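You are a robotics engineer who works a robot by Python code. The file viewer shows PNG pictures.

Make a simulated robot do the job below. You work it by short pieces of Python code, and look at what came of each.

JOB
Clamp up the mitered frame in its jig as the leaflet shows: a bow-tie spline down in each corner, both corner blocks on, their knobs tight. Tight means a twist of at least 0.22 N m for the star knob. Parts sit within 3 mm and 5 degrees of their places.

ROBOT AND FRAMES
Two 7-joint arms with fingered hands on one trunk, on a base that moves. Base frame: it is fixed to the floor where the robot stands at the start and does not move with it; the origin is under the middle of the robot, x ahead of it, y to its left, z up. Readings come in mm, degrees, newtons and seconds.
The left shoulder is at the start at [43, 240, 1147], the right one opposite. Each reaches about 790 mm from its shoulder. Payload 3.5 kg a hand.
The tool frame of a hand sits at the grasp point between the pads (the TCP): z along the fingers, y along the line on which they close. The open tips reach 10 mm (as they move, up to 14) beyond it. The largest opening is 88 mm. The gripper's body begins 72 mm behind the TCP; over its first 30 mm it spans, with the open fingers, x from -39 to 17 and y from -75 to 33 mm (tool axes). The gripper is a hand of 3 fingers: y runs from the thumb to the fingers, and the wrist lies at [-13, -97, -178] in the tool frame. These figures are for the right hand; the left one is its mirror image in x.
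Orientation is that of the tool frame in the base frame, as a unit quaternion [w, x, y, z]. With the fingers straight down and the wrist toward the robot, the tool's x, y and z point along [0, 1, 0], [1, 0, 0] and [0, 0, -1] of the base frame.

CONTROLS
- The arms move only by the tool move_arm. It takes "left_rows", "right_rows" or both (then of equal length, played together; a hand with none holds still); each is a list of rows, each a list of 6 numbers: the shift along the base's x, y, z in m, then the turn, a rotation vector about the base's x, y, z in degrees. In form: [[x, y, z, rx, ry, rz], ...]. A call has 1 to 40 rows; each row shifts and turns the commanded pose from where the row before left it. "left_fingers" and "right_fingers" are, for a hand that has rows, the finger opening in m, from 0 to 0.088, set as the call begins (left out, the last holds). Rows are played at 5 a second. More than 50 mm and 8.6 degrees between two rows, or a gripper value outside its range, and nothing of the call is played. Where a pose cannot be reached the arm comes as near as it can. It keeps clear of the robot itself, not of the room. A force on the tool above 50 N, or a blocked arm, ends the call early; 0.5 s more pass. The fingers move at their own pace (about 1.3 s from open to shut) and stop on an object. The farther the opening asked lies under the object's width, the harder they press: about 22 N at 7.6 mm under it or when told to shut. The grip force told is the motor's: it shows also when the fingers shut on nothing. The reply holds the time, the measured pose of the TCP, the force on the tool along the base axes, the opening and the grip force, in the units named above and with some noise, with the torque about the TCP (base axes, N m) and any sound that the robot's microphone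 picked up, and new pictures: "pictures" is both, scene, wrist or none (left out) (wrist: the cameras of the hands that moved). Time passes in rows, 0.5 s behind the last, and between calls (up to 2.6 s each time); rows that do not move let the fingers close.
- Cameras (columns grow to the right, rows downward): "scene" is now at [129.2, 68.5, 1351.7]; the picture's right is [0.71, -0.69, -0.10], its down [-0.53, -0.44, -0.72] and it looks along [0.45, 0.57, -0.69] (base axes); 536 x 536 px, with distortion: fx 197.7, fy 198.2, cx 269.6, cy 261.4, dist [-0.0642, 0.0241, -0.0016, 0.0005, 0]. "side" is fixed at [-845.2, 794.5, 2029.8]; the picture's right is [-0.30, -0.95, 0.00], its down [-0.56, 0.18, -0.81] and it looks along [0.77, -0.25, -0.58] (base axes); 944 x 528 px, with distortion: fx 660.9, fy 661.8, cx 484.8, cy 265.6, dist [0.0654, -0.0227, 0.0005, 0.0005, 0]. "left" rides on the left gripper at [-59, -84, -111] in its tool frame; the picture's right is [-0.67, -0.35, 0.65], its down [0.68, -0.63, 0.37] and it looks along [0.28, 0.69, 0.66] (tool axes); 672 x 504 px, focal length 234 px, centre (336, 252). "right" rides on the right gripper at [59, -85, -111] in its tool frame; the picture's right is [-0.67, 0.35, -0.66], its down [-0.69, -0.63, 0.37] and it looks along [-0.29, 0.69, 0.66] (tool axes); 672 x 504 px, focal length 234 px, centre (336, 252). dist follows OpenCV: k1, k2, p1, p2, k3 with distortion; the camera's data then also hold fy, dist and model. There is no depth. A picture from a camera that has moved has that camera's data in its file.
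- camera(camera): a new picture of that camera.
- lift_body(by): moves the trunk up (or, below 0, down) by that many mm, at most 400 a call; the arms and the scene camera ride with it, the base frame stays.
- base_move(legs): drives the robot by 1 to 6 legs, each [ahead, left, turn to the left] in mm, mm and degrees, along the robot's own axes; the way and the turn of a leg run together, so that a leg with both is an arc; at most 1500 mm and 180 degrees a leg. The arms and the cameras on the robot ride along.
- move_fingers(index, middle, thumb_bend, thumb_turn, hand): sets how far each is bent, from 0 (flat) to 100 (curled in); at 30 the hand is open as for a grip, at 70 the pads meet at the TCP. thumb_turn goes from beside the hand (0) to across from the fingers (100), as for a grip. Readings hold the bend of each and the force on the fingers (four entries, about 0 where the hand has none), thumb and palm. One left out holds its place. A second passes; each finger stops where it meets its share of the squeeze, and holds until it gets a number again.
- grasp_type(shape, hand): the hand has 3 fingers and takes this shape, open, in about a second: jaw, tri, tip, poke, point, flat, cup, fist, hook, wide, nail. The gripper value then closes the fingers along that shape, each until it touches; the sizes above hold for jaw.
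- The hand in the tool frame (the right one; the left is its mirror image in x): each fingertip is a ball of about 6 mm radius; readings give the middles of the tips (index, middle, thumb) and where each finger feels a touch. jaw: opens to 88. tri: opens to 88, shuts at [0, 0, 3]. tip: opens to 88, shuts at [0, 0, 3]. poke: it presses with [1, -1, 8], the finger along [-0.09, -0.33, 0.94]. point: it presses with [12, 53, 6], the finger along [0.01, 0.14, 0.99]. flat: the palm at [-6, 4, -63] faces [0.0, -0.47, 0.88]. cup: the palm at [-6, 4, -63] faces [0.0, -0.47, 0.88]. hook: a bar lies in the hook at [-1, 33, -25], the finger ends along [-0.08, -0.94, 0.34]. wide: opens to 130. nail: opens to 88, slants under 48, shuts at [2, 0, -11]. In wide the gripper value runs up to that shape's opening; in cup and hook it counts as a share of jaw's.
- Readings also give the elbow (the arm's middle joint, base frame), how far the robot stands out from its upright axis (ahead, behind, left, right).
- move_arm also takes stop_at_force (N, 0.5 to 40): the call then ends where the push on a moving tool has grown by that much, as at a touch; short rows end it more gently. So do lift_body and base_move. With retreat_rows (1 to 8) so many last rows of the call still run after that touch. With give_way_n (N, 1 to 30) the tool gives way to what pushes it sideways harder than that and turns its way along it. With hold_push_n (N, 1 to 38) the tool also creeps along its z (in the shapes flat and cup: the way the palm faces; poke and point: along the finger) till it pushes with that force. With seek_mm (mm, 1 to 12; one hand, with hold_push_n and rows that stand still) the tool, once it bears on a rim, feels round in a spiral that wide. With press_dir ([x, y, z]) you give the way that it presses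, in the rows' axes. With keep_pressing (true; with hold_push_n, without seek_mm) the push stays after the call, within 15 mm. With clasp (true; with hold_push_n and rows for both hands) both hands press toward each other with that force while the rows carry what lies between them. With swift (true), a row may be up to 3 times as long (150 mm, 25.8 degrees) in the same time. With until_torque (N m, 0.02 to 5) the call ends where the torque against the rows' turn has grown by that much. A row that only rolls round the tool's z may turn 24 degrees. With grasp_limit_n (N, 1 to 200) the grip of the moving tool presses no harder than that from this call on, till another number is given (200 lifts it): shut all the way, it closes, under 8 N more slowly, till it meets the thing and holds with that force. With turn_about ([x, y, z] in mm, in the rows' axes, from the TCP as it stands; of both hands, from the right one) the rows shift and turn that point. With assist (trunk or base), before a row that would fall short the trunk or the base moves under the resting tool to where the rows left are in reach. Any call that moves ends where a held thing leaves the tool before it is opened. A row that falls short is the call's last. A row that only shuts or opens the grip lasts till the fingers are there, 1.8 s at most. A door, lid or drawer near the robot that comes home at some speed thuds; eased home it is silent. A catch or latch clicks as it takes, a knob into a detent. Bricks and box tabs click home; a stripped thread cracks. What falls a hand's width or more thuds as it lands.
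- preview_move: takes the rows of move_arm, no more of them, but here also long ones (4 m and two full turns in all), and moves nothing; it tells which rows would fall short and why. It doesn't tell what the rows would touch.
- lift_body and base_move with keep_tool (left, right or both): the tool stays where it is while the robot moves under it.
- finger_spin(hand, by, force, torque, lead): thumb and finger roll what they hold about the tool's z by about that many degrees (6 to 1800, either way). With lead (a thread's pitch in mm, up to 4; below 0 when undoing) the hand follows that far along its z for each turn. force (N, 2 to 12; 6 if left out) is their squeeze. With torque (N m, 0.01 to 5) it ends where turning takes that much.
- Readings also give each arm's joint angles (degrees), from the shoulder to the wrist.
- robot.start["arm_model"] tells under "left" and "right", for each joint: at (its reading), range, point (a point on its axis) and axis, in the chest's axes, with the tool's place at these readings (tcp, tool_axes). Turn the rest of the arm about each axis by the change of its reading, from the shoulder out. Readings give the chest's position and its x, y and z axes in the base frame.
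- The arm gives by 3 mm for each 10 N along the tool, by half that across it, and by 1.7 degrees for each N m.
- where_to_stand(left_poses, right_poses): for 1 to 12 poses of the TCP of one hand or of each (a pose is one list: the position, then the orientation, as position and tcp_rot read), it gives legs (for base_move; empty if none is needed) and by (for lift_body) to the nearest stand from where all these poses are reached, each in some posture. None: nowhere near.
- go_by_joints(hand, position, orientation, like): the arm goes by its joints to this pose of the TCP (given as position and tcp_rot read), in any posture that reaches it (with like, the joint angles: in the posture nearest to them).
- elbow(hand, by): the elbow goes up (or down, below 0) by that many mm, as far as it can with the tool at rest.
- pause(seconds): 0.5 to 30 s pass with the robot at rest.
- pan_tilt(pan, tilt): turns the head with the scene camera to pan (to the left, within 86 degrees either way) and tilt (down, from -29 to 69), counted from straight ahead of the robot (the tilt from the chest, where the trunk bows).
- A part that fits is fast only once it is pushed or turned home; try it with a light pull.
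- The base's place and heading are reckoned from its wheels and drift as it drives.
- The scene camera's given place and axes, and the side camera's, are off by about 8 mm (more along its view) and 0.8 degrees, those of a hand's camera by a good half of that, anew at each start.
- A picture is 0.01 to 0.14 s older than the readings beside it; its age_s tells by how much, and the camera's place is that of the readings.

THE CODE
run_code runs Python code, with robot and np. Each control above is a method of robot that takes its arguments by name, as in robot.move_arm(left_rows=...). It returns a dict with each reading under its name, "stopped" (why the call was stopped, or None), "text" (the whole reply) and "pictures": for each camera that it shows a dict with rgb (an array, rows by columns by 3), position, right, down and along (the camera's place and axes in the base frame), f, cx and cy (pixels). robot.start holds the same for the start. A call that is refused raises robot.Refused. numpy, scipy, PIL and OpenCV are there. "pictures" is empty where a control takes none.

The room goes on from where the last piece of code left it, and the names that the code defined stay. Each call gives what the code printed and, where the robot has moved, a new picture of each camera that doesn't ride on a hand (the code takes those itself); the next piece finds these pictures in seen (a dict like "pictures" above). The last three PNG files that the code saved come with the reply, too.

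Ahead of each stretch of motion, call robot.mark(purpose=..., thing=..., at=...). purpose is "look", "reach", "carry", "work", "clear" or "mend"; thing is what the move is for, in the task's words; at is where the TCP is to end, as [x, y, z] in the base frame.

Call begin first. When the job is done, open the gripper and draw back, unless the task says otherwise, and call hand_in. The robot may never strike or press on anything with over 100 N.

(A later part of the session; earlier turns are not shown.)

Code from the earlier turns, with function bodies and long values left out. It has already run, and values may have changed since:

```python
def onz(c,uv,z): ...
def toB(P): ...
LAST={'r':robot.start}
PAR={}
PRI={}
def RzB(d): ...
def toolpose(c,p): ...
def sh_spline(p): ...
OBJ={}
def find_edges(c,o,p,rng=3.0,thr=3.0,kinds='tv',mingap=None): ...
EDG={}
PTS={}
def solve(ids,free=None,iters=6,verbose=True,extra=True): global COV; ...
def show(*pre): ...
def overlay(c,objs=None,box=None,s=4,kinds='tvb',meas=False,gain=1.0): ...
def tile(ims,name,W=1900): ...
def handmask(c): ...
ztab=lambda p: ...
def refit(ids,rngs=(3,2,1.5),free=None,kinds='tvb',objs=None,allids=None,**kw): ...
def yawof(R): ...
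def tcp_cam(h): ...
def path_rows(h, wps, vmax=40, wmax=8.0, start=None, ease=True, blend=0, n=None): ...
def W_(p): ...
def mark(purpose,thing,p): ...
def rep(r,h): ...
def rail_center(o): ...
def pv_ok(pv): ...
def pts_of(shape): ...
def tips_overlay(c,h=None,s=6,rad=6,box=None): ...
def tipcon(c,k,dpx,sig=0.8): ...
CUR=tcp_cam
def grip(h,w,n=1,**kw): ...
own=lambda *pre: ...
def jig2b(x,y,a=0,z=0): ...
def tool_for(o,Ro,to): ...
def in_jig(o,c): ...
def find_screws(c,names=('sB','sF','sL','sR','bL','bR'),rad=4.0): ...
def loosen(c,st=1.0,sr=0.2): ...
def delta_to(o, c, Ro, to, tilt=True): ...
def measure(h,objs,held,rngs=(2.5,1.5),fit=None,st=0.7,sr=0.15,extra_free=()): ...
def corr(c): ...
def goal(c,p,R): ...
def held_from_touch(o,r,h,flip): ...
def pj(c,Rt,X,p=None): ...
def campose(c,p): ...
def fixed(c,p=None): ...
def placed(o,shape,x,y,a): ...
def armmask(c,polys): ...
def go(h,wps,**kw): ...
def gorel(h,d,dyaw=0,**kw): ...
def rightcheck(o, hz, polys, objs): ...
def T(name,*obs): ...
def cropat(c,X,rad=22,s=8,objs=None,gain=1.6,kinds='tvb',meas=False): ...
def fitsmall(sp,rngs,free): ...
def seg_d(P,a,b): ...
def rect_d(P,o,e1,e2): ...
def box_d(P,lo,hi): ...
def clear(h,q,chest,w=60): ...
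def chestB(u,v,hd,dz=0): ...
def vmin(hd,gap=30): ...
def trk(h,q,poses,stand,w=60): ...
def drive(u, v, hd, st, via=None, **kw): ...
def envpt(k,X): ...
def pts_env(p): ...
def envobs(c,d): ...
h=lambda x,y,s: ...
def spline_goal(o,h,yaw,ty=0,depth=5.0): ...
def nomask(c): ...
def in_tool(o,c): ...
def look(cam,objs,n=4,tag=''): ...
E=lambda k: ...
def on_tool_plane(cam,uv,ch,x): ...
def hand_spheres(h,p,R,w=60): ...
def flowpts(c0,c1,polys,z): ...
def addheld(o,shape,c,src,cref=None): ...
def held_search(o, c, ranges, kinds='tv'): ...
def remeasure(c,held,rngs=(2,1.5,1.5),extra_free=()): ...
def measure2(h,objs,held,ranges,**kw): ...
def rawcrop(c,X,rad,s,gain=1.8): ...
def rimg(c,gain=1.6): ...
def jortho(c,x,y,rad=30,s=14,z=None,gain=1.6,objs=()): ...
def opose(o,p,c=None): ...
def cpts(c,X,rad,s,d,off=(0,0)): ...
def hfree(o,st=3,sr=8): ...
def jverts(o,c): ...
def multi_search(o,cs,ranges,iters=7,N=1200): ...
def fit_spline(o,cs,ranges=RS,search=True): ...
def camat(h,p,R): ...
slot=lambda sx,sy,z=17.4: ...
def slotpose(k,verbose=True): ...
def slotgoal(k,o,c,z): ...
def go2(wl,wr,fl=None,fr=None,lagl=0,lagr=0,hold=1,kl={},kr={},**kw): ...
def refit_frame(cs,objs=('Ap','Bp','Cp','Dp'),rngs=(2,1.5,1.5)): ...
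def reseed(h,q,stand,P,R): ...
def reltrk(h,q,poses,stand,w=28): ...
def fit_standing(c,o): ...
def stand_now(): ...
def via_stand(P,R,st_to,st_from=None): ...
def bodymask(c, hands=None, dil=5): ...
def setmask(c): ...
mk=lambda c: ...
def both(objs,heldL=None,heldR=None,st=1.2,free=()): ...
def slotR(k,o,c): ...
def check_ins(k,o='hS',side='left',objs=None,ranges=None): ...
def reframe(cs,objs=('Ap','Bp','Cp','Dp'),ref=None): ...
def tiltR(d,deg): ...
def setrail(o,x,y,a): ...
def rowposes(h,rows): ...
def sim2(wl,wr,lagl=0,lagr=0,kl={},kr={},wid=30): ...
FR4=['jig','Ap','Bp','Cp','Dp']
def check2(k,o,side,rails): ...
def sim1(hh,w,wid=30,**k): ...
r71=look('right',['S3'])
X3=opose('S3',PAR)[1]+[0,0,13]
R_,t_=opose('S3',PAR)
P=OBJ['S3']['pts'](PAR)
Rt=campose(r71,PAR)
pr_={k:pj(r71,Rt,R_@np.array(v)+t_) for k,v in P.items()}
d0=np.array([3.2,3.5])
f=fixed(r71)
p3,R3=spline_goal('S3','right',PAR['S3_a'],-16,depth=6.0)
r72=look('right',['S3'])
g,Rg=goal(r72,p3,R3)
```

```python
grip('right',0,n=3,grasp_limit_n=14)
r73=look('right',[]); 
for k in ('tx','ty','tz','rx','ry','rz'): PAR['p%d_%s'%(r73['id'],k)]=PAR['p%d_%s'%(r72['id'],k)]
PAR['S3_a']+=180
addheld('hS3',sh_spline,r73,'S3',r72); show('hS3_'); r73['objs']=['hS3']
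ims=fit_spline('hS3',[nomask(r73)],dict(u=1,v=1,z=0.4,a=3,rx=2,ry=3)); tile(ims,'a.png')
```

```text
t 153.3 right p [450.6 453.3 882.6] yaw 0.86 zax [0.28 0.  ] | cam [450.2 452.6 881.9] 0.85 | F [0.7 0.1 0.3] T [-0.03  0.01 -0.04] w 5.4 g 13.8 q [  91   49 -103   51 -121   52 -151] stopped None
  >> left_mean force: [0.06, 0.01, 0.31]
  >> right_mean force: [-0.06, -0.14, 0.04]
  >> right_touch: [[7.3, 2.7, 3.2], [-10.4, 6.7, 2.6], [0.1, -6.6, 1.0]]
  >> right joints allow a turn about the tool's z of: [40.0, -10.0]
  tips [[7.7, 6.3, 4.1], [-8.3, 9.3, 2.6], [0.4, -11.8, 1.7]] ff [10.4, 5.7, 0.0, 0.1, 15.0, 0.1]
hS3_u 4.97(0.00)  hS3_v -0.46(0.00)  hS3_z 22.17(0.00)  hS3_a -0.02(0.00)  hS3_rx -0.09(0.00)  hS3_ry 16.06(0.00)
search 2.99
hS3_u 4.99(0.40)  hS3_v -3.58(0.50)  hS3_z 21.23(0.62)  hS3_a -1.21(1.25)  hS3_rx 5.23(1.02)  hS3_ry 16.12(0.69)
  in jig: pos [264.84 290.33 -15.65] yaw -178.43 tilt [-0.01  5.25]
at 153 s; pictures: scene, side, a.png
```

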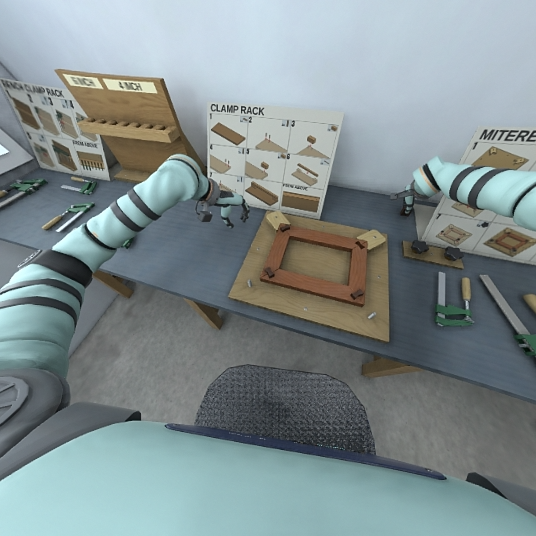

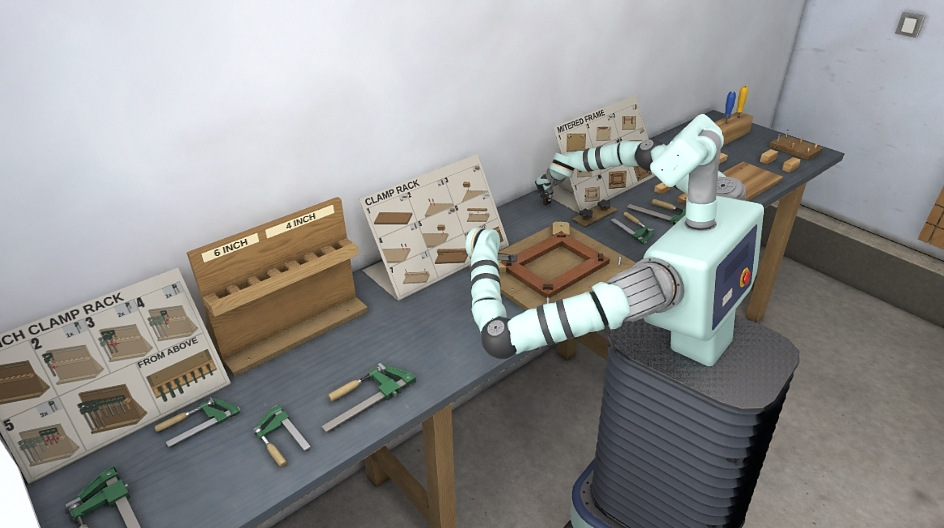

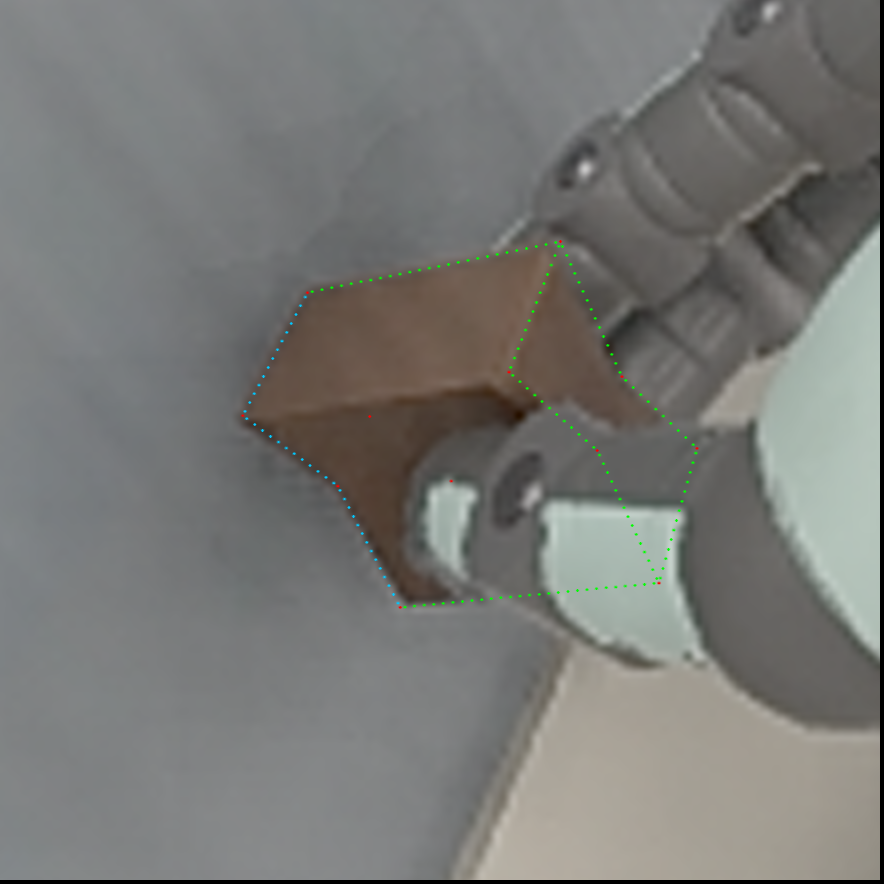

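```python
PAR['hS3_rx']=2.5; PAR['hS3_v']=-2.2; PAR['hS3_z']=22
dbr=np.array([0.707,0.707,0]); cen,ang=slotpose('BR'); print(ang)
g,Rg=delta_to('hS3',r73,tiltR(dbr,6)@RzB(ang),cen-0.9*dbr+[0,0,17.4+8]); print(g.round(1),yawof(Rg))
Rr,pr=CUR('right')
w=[(pr+[-14,-6,58],Rr,22),(g+[22,28,22],Rg,36),(g,Rg,12)]
sim1('right',w,blend=18)
mark('carry','bow-tie spline (back right)',g)
go('right',w,blend=18,hold=1)
r74=look('right',FR4+['hS3']); s33=look('scene',FR4+['hS3']); s33['ref']={'hS3':r74['id']}
for c in (r74,s33): setmask(c); c['fit']=FR4
loosen(r74,1.5,0.2); ids=[r74['id']]; refit(ids,(4,3,2),free=own('p%d_'%r74['id']),extra=False); PTS[r74['id']]={'jig':find_screws(r74)}
refit_frame([r74],('Ap','Bp'))
X=opose('hS3',PAR,r74)[1]+[0,0,5]
tile([cropat(r74,X,55,8,['hS3','Ap','Bp'],gain=1.9),rawcrop(r74,X,55,8),overlay(r74,FR4,box=(0,0,672,504),s=1.4)],'a.png')
```

```text
BR centre [298.16 239.44 876.89] ang 134.2 gap 0.22 offset -0.46
134.23733847219975
[296.9 243.  923.5] -46.62218999584326
rows 14 {'wall': 53, 'leafM': 17}
t 157.4 right p [299.  243.6 925.8] yaw -46.72 zax [ 0.15 -0.24] | cam [299.  241.3 926.2] -46.70 | F [ 0.2  0.5 -0.4] T [ 0.    0.03 -0.05] w 5.3 g 9.9 q [ 111   41 -110   90 -128  110  -97] stopped None
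  >> right_touch: [[4.1, 2.6, 2.2], [-9.5, 6.1, 3.8], [-1.2, -6.1, 1.8]]
  >> right joints allow a turn about the tool's z of: [80.0, -80.0]
rms {132: (293, 0.28)}
rms {132: (301, 0.21)}
rms {132: (302, 0.22)}
Ap pos [ -0.22 100.38   0.  ] yaw 0.22 tilt [0. 0.]
Bp pos [131.26   1.63   0.  ] yaw -89.56 tilt [0. 0.]
FL centre [ 77.82  79.75 876.89] ang -45.3 gap 0.20 offset -0.11
FR centre [298.56  79.19 876.89] ang -134.4 gap 1.81 offset 0.47
BL centre [ 77.6  239.87 876.89] ang 44.7 gap -0.41 offset -0.27
BR centre [298.15 239.87 876.89] ang 136.5 gap -0.02 offset 1.05
at 157 s; pictures: scene, side, a.png
```

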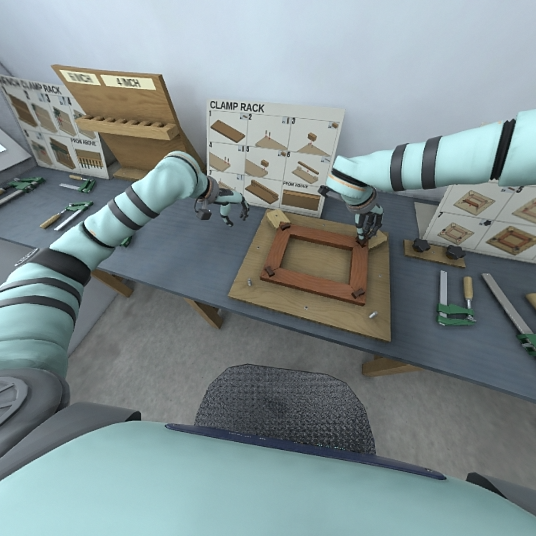

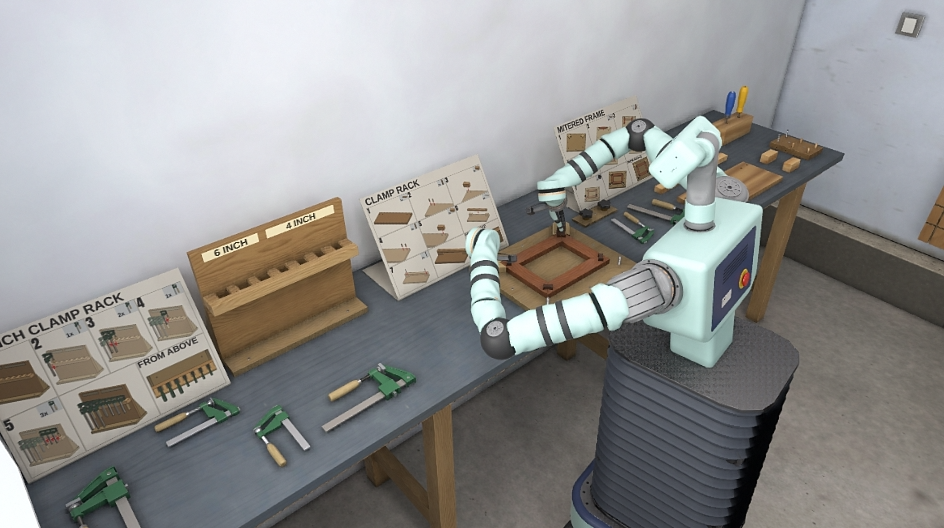

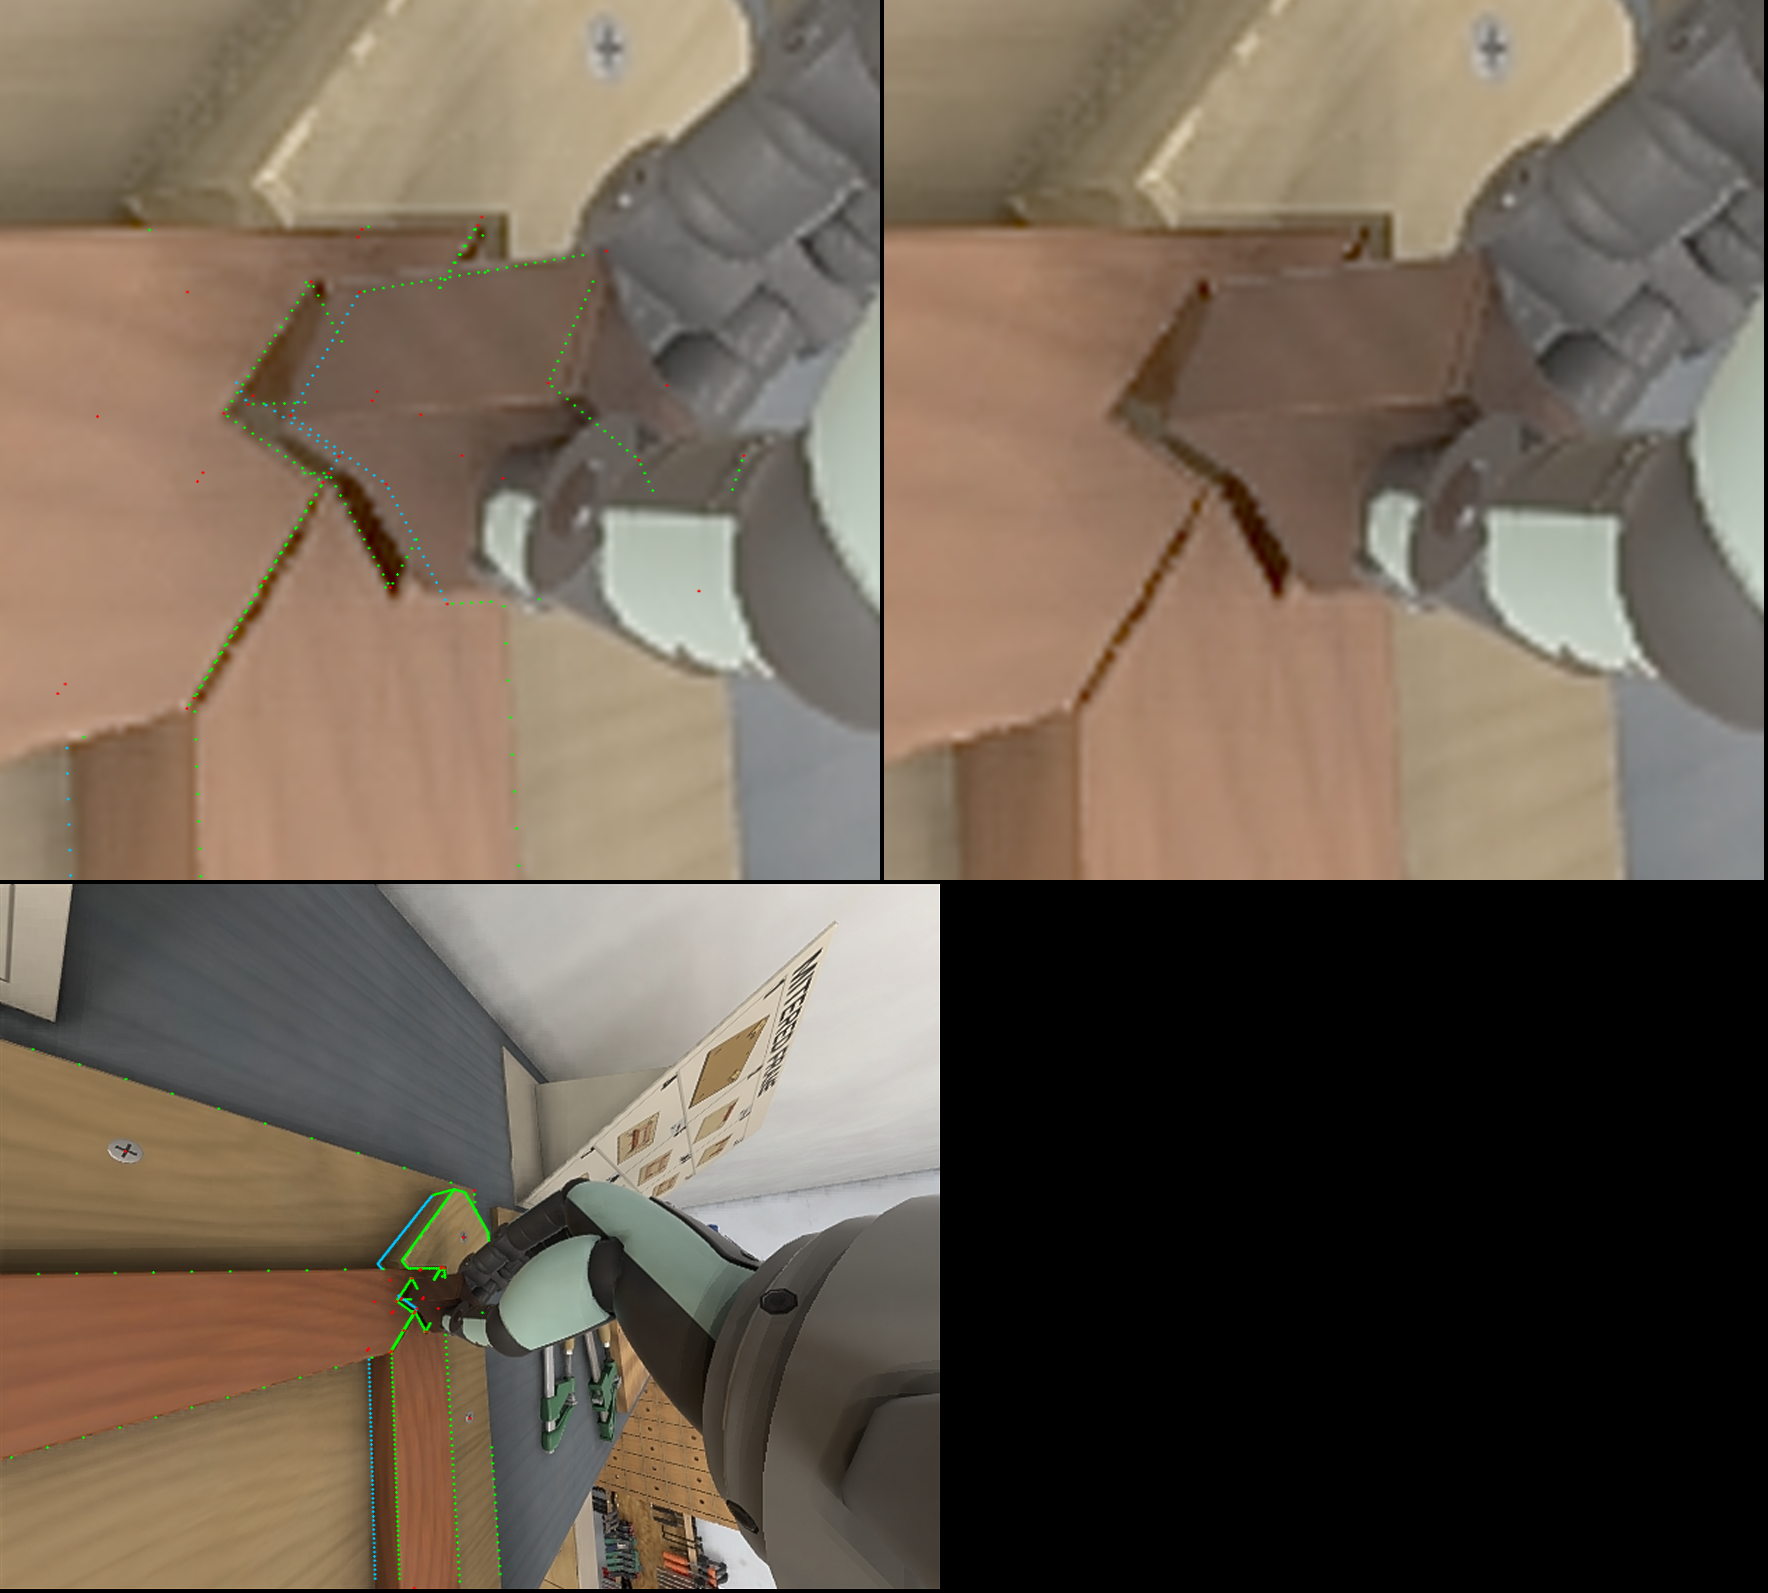

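```python
l45=look('left',FR4+['hS3']); l45['ref']={'hS3':r74['id']}
tile([cropat(r74,X,36,14,None,gain=2.6),overlay(l45,FR4+['hS3'],box=(380,0,520,120),s=6,gain=1.6)],'a.png')
```

```text
at 157 s; pictures: a.png
```

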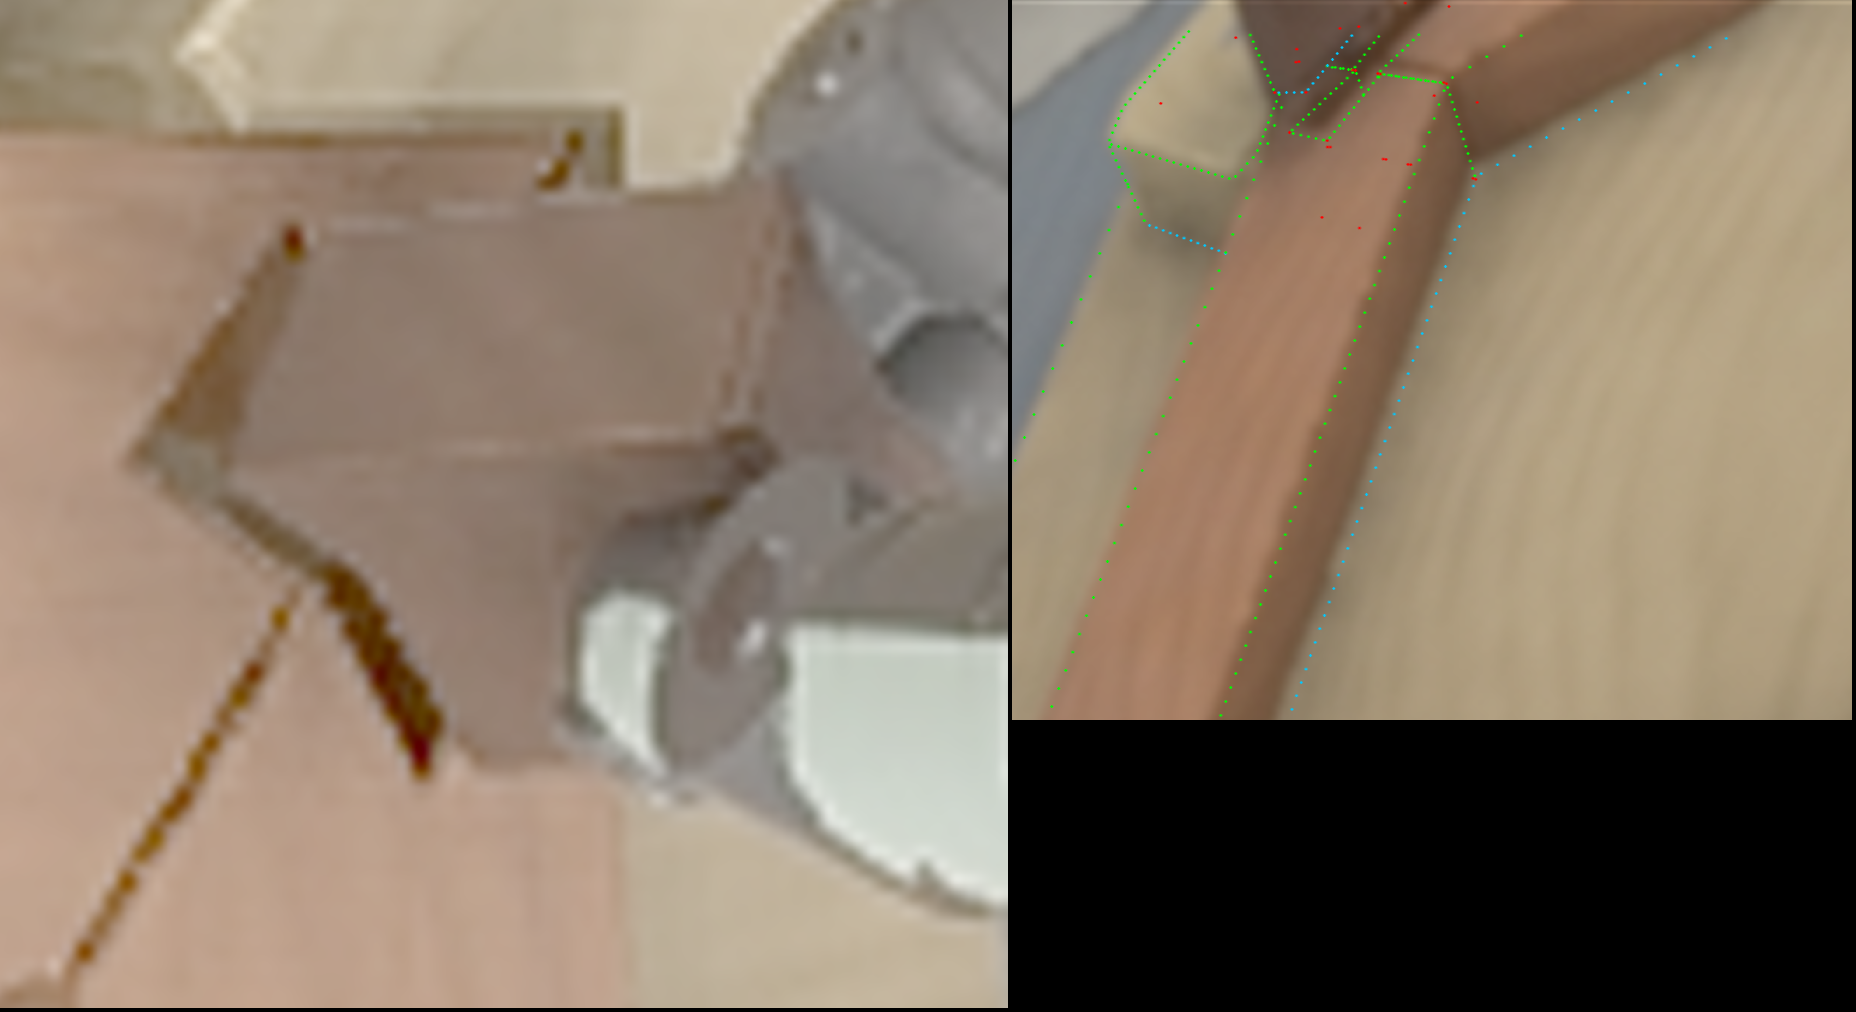

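```python
from scipy.optimize import least_squares
setrail('Bp',130.4,0.5,-89.9); setrail('Ap',0.2,100.7,0.1)
def poly_d(q,poly):
    a=poly; b=np.roll(poly,-1,0); t=np.clip(((q-a)*(b-a)).sum(1)/((b-a)**2).sum(1),0,1); return np.linalg.norm(a+t[:,None]*(b-a)-q,axis=1).min()
def fit_touch(o,obs,hand,sig=0.4,dball=5.0):
    tips=np.array(LAST['r'][hand+'_fingertips'],float); keys=['u','v','z','a','rx','ry']; x0=np.array([PAR[o+'_'+k] for k in keys]); P=OBJ[o]['pts'](PAR); poly=OBJ[o]['shape'](PAR)[0][0]
    c0=obs[0][0]
    def res(x):
        for k,v in zip(keys,x): PAR[o+'_'+k]=v
        R,t=opose(o,PAR,c0); out=[]
        for c,d in obs:
            Rt=campose(c,PAR)
            for k,q in d.items(): out+=list((pj(c,Rt,R@np.array(P[k])+t)-q)/sig)
        Rt_,tt=toolpose(c0,PAR); L=(tips@Rt_.T+tt-t)@R
        out+=[(poly_d(l[:2],poly)-dball)/0.8 for l in L]
        return np.r_[out,(x-x0)/[3,3,1.5,8,6,8]]
    s=least_squares(res,x0); r=res(s.x); C=np.linalg.inv(s.jac.T@s.jac)
    print(dict(zip(keys,s.x.round(2))),'sd',np.sqrt(np.diag(C)).round(2),'res',r.round(1)); print(in_jig(o,c0))
pts=cpts(r74,X,36,14,{'w1':(222,475),'w0':(305,228),'v0':(780,183),'v1':(730,437),'w2':(355,575),'w3':(470,770)})
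fit_touch('hS3',[(r74,pts)],'right')
loosen(r74,1.5,0.2); loosen(l45,1.5,0.2); setmask(l45); l45['fit']=FR4
ids=[r74['id'],l45['id']]; refit(ids,(3,2,1.5),free=own('p%d_'%ids[0],'p%d_'%ids[1]),extra=False); refit_frame([r74,l45],('Ap','Bp'))
cen,ang=slotR('BR','hS3',r74); print(in_jig('hS3',r74),(opose('hS3',PAR,r74)[1]-cen).round(2),ang)
tile([cropat(r74,X,36,14,['hS3','Ap','Bp'],gain=2.6),overlay(l45,FR4+['hS3'],box=(400,0,470,50),s=12,gain=1.9)],'a.png')
```

```text
{'u': np.float64(8.41), 'v': np.float64(-4.55), 'z': np.float64(20.67), 'a': np.float64(-8.31), 'rx': np.float64(6.98), 'ry': np.float64(22.9)} sd [0.27 0.35 0.53 0.73 0.6  0.46] res [-1.8  0.6  0.3  1.2  2.  -0.6 -1.1  0.   1.5 -0.2 -1.  -0.4 -2.9 -1.6 -2.2  1.1 -0.8 -0.9 -0.9  0.7  0.8]
pos [103.32  81.33  27.27] yaw 140.25 tilt [11.72  1.96]
rms {132: (292, 0.29), 134: (730, 0.27)}
rms {132: (298, 0.23), 134: (729, 0.27)}
rms {132: (298, 0.24), 134: (726, 0.26)}
Ap pos [ -0.37 100.68   0.  ] yaw 0.11 tilt [0. 0.]
Bp pos [131.09   1.79   0.  ] yaw -89.62 tilt [0. 0.]
FL centre [ 77.82  79.75 876.89] ang -45.3 gap 0.20 offset -0.11
FR centre [298.43  79.28 876.89] ang -134.1 gap 1.74 offset 0.79
BL centre [ 77.51 240.13 876.89] ang 45.3 gap -0.18 offset 0.23
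BR centre [298.01 240.   876.89] ang 136.6 gap -0.02 offset 1.19
pos [103.24  81.44  27.21] yaw 140.15 tilt [11.65  2.  ] [-6.95  0.12 27.21] 136.57871916430045
at 157 s; pictures: a.png
```

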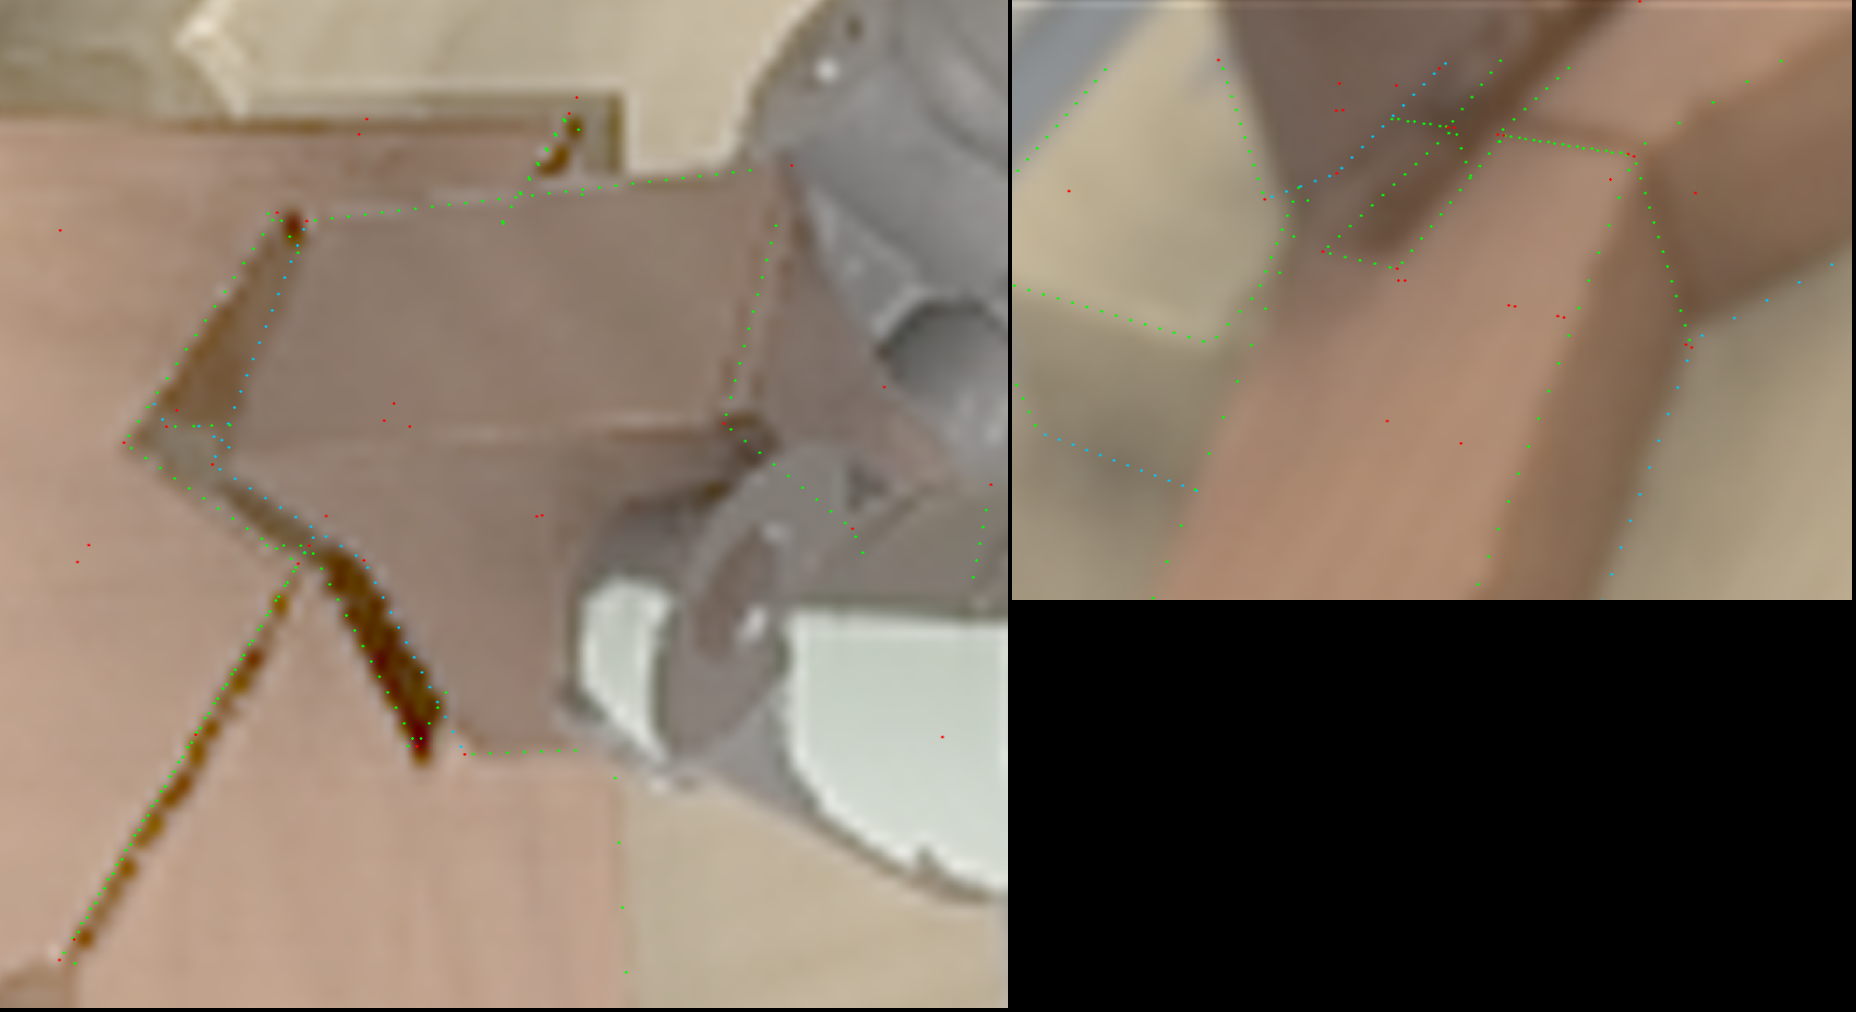

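```python
setrail('Bp',130.6,1.0,-89.8); cen,ang=slotR('BR','hS3',r74); slotpose('BR')
PAR['hS3_u']-=0.4; PAR['hS3_z']+=0.5; PAR['hS3_v']+=0.4
g,Rg=delta_to('hS3',r74,tiltR(dbr,6.5)@RzB(ang),cen-0.9*dbr+[0,0,20.0]); print((g-CUR('right')[1]).round(2),yawof(Rg),Rg[:,2].round(2))
go('right',[(g,Rg)],n=3,hold=1)
l46,r75=both(FR4,None,'hS3'); X=opose('hS3',PAR,r75)[1]+[0,0,5]; print(in_jig('hS3',r75))
tile([cropat(r75,X,36,13,['hS3','Ap','Bp'],gain=2.6),cropat(r75,X,36,13,None,gain=2.6),overlay(l46,FR4+['hS3'],box=(400,0,470,50),s=13,gain=1.9),overlay(l46,[],box=(400,0,470,50),s=13,gain=1.9)],'a.png')
```

```text
BR centre [297.89 239.64 876.89] ang 135.6 gap 0.32 offset 0.51
[ 2.87  0.01 -6.51] -51.37459435557318 [ 0.26 -0.31 -0.92]
t 158.7 right p [301.4 241.  918.1] yaw -51.48 zax [ 0.25 -0.31] | cam [301.5 241.6 919.1] -51.40 | F [-0.5  0.2  0.9] T [-0.04  0.01 -0.01] w 5.2 g 10.2 q [ 112   34 -115   81 -125  116 -103] stopped None
  >> right_touch: [[4.8, 3.9, 3.4], [-10.3, 6.2, 4.4], [0.3, -5.4, 2.1]]
  >> right joints allow a turn about the tool's z of: [60.0, -90.0]
rms {135: (742, 0.26), 136: (343, 0.3)}
rms {135: (734, 0.25), 136: (341, 0.29)}
p135_tx -1.92(0.16)  p135_ty -1.75(0.23)  p135_tz 0.56(0.18)  p135_rx -0.17(0.05)  p135_ry 0.01(0.04)  p135_rz 0.18(0.03)
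p136_tx -2.11(0.15)  p136_ty -0.61(0.17)  p136_tz -0.91(0.16)  p136_rx 0.05(0.06)  p136_ry 0.04(0.06)  p136_rz -0.01(0.05)
pos [109.12  79.03  18.56] yaw 135.72 tilt [4.62 4.55]
at 159 s; pictures: scene, side, a.png
```

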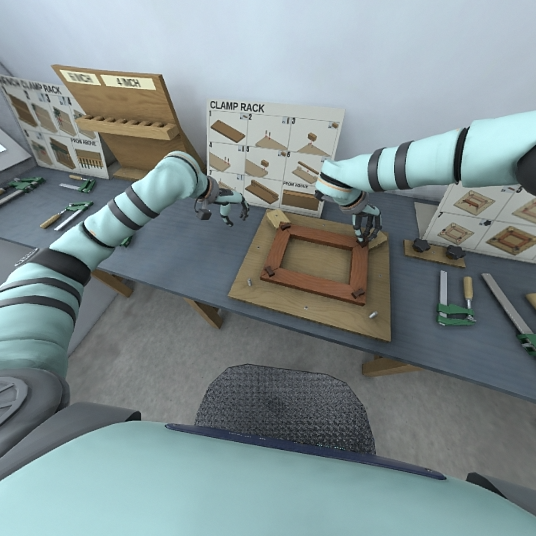

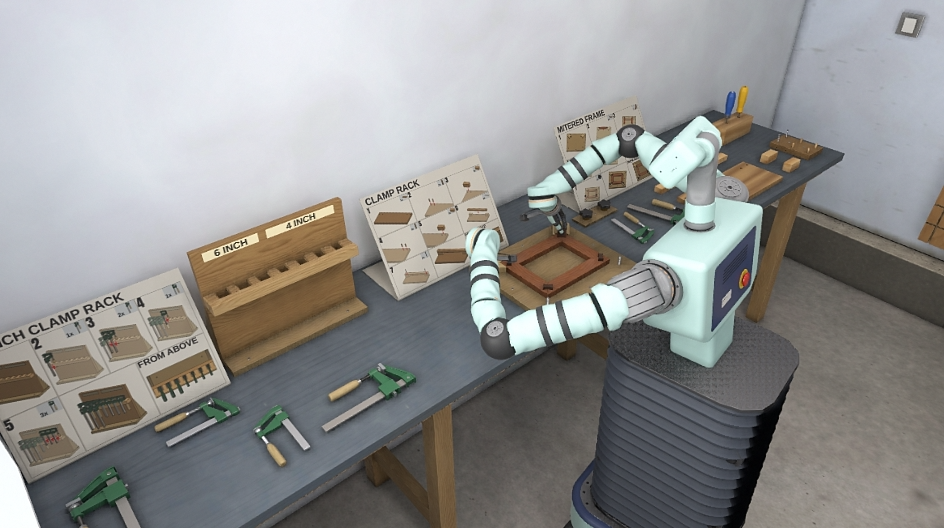

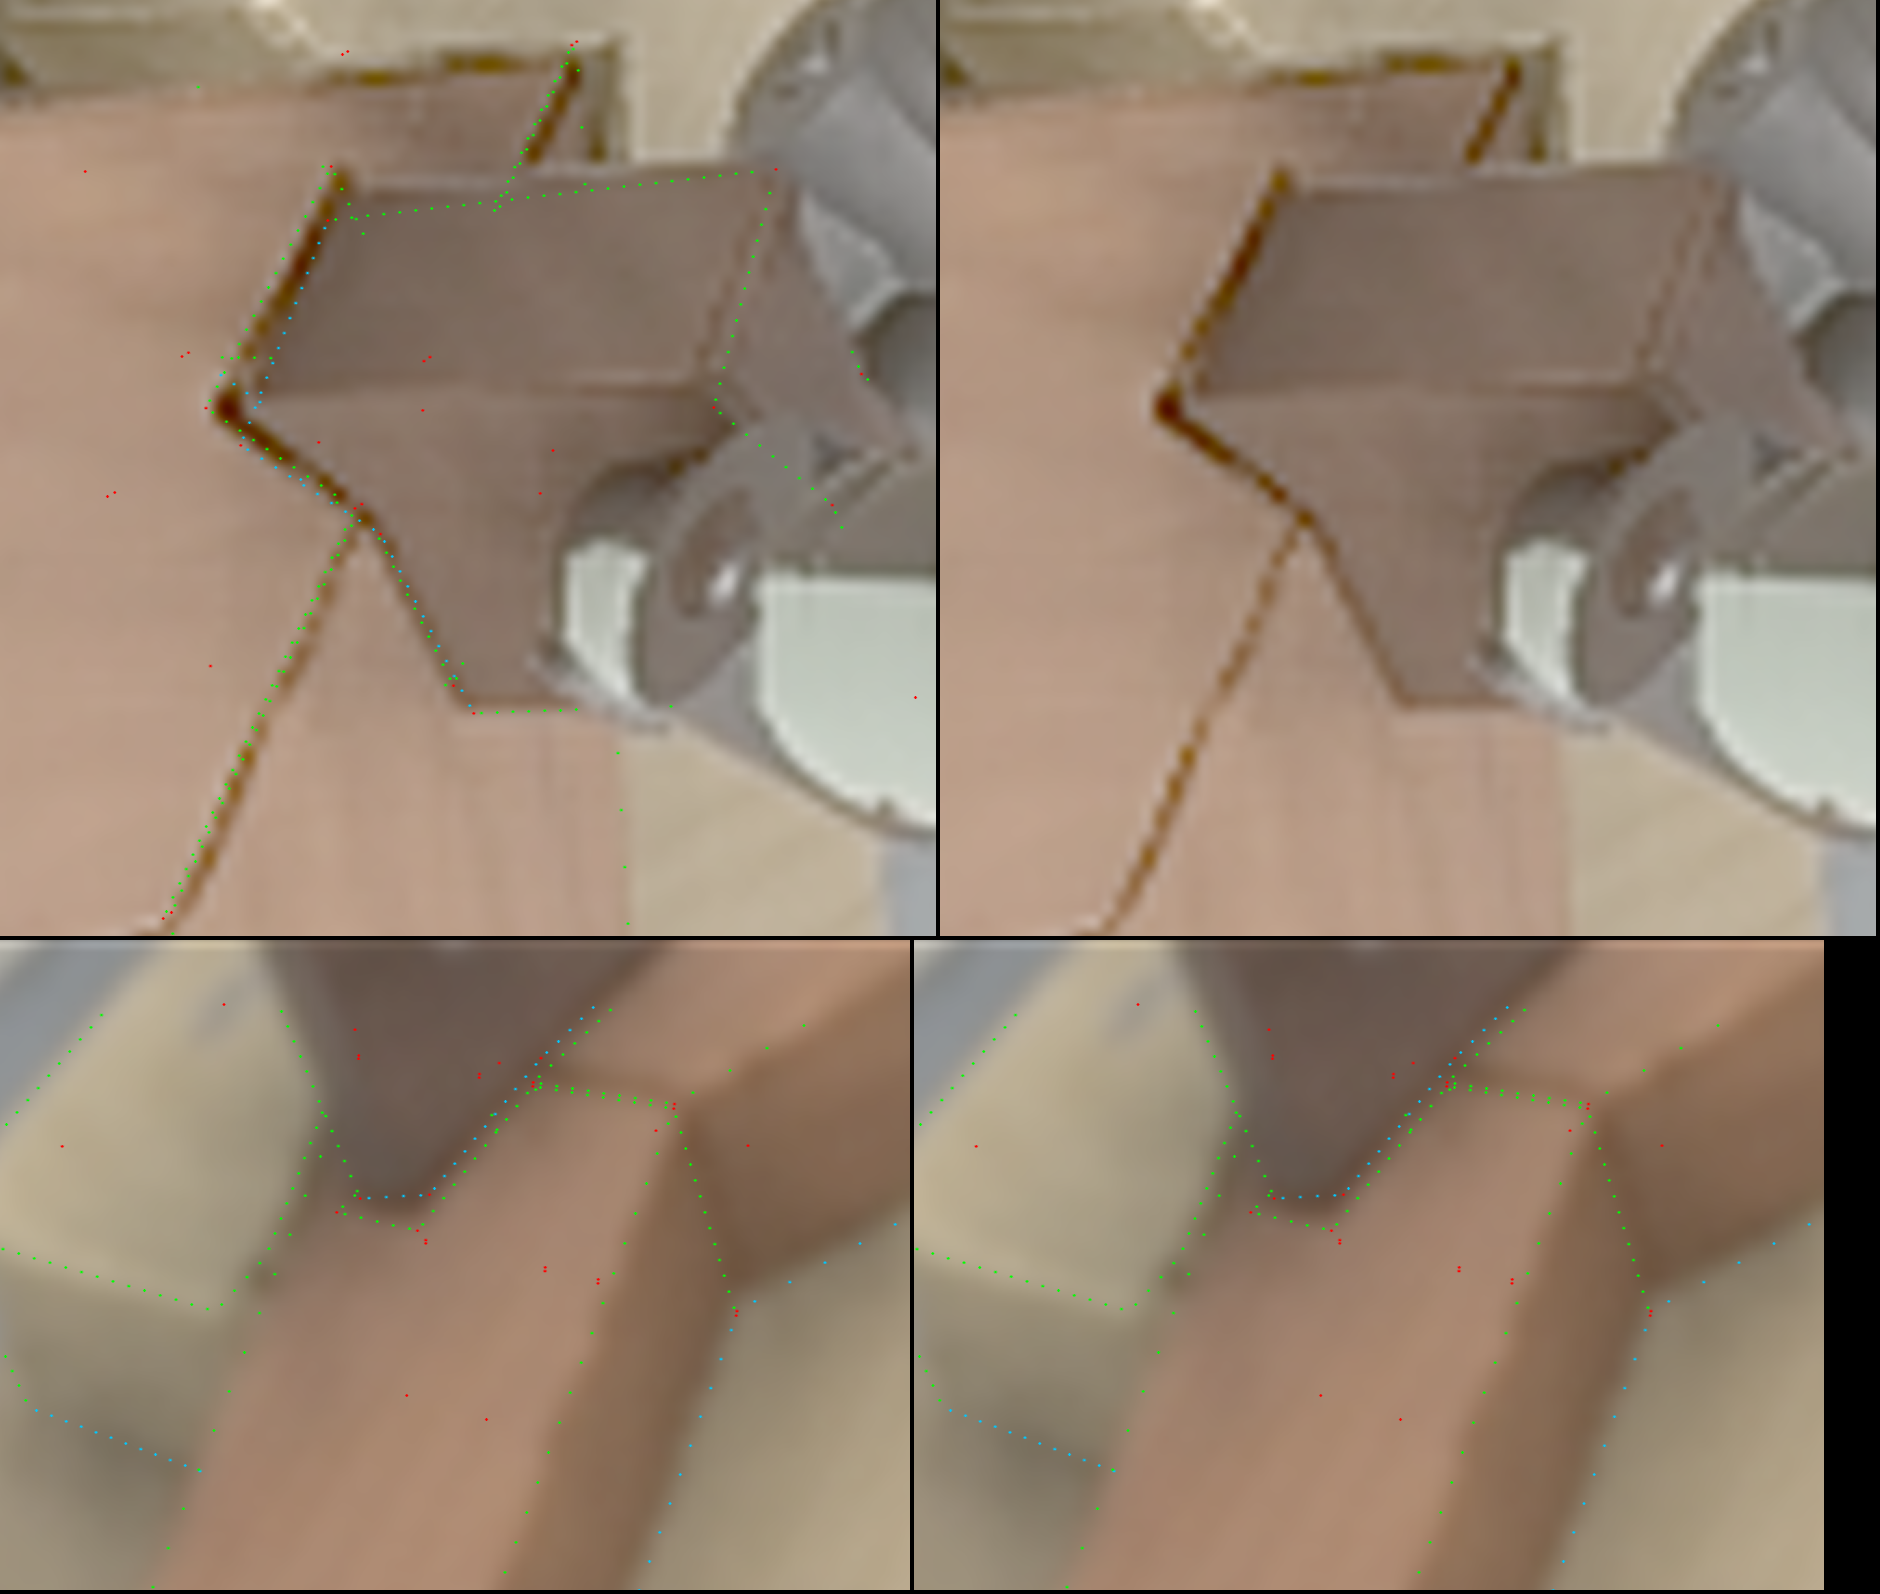

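```python
pts=cpts(r75,X,36,13,{'w1':(255,398),'w0':(340,188),'v0':(775,163),'v1':(705,385),'w2':(378,518),'w3':(468,707)})
fit_touch('hS3',[(r75,pts)],'right',dball=4.5)
refit_frame([r75,l46],('Ap','Bp'))
cen,ang=slotR('BR','hS3',r75); d=opose('hS3',PAR,r75)[1]-cen; print(in_jig('hS3',r75),d.round(2),ang,'across',d@dbr,'len',d@[-0.707,0.707,0])
tile([cropat(r75,X,36,13,['hS3','Ap','Bp'],gain=2.6),overlay(l46,FR4+['hS3'],box=(400,0,470,50),s=13,gain=1.9)],'a.png')
```

```text
{'u': np.float64(8.62), 'v': np.float64(-3.8), 'z': np.float64(20.15), 'a': np.float64(-3.36), 'rx': np.float64(3.78), 'ry': np.float64(22.58)} sd [0.27 0.34 0.52 0.72 0.59 0.47] res [-3.1  1.3  1.4  1.2  2.3 -0.8 -0.7 -0.1  0.4 -0.9 -0.5  0.1 -2.3 -2.6 -1.9  0.2  0.1 -0.7  0.6 -0.5 -0. ]
pos [108.79  80.01  19.26] yaw 131.45 tilt [1.95 2.92]
rms {136: (343, 0.24), 135: (737, 0.25)}
rms {136: (345, 0.25), 135: (735, 0.26)}
Ap pos [ -0.17 100.68   0.  ] yaw -0.02 tilt [0. 0.]
Bp pos [131.15   1.27   0.  ] yaw -89.50 tilt [0. 0.]
FL centre [ 77.82  79.75 876.89] ang -45.3 gap 0.20 offset -0.11
FR centre [298.54  78.99 876.89] ang -134.7 gap 1.51 offset 0.22
BL centre [ 77.59 240.25 876.89] ang 45.3 gap 0.11 offset 0.29
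BR centre [298.04 239.6  876.89] ang 136.0 gap 0.02 offset 0.76
pos [108.89  80.13  19.38] yaw 131.51 tilt [2.01 3.  ] [-1.33 -0.82 19.38] 136.0075391312479 across -1.5230440581538733 len 0.3635778861216203
at 159 s; pictures: a.png
```

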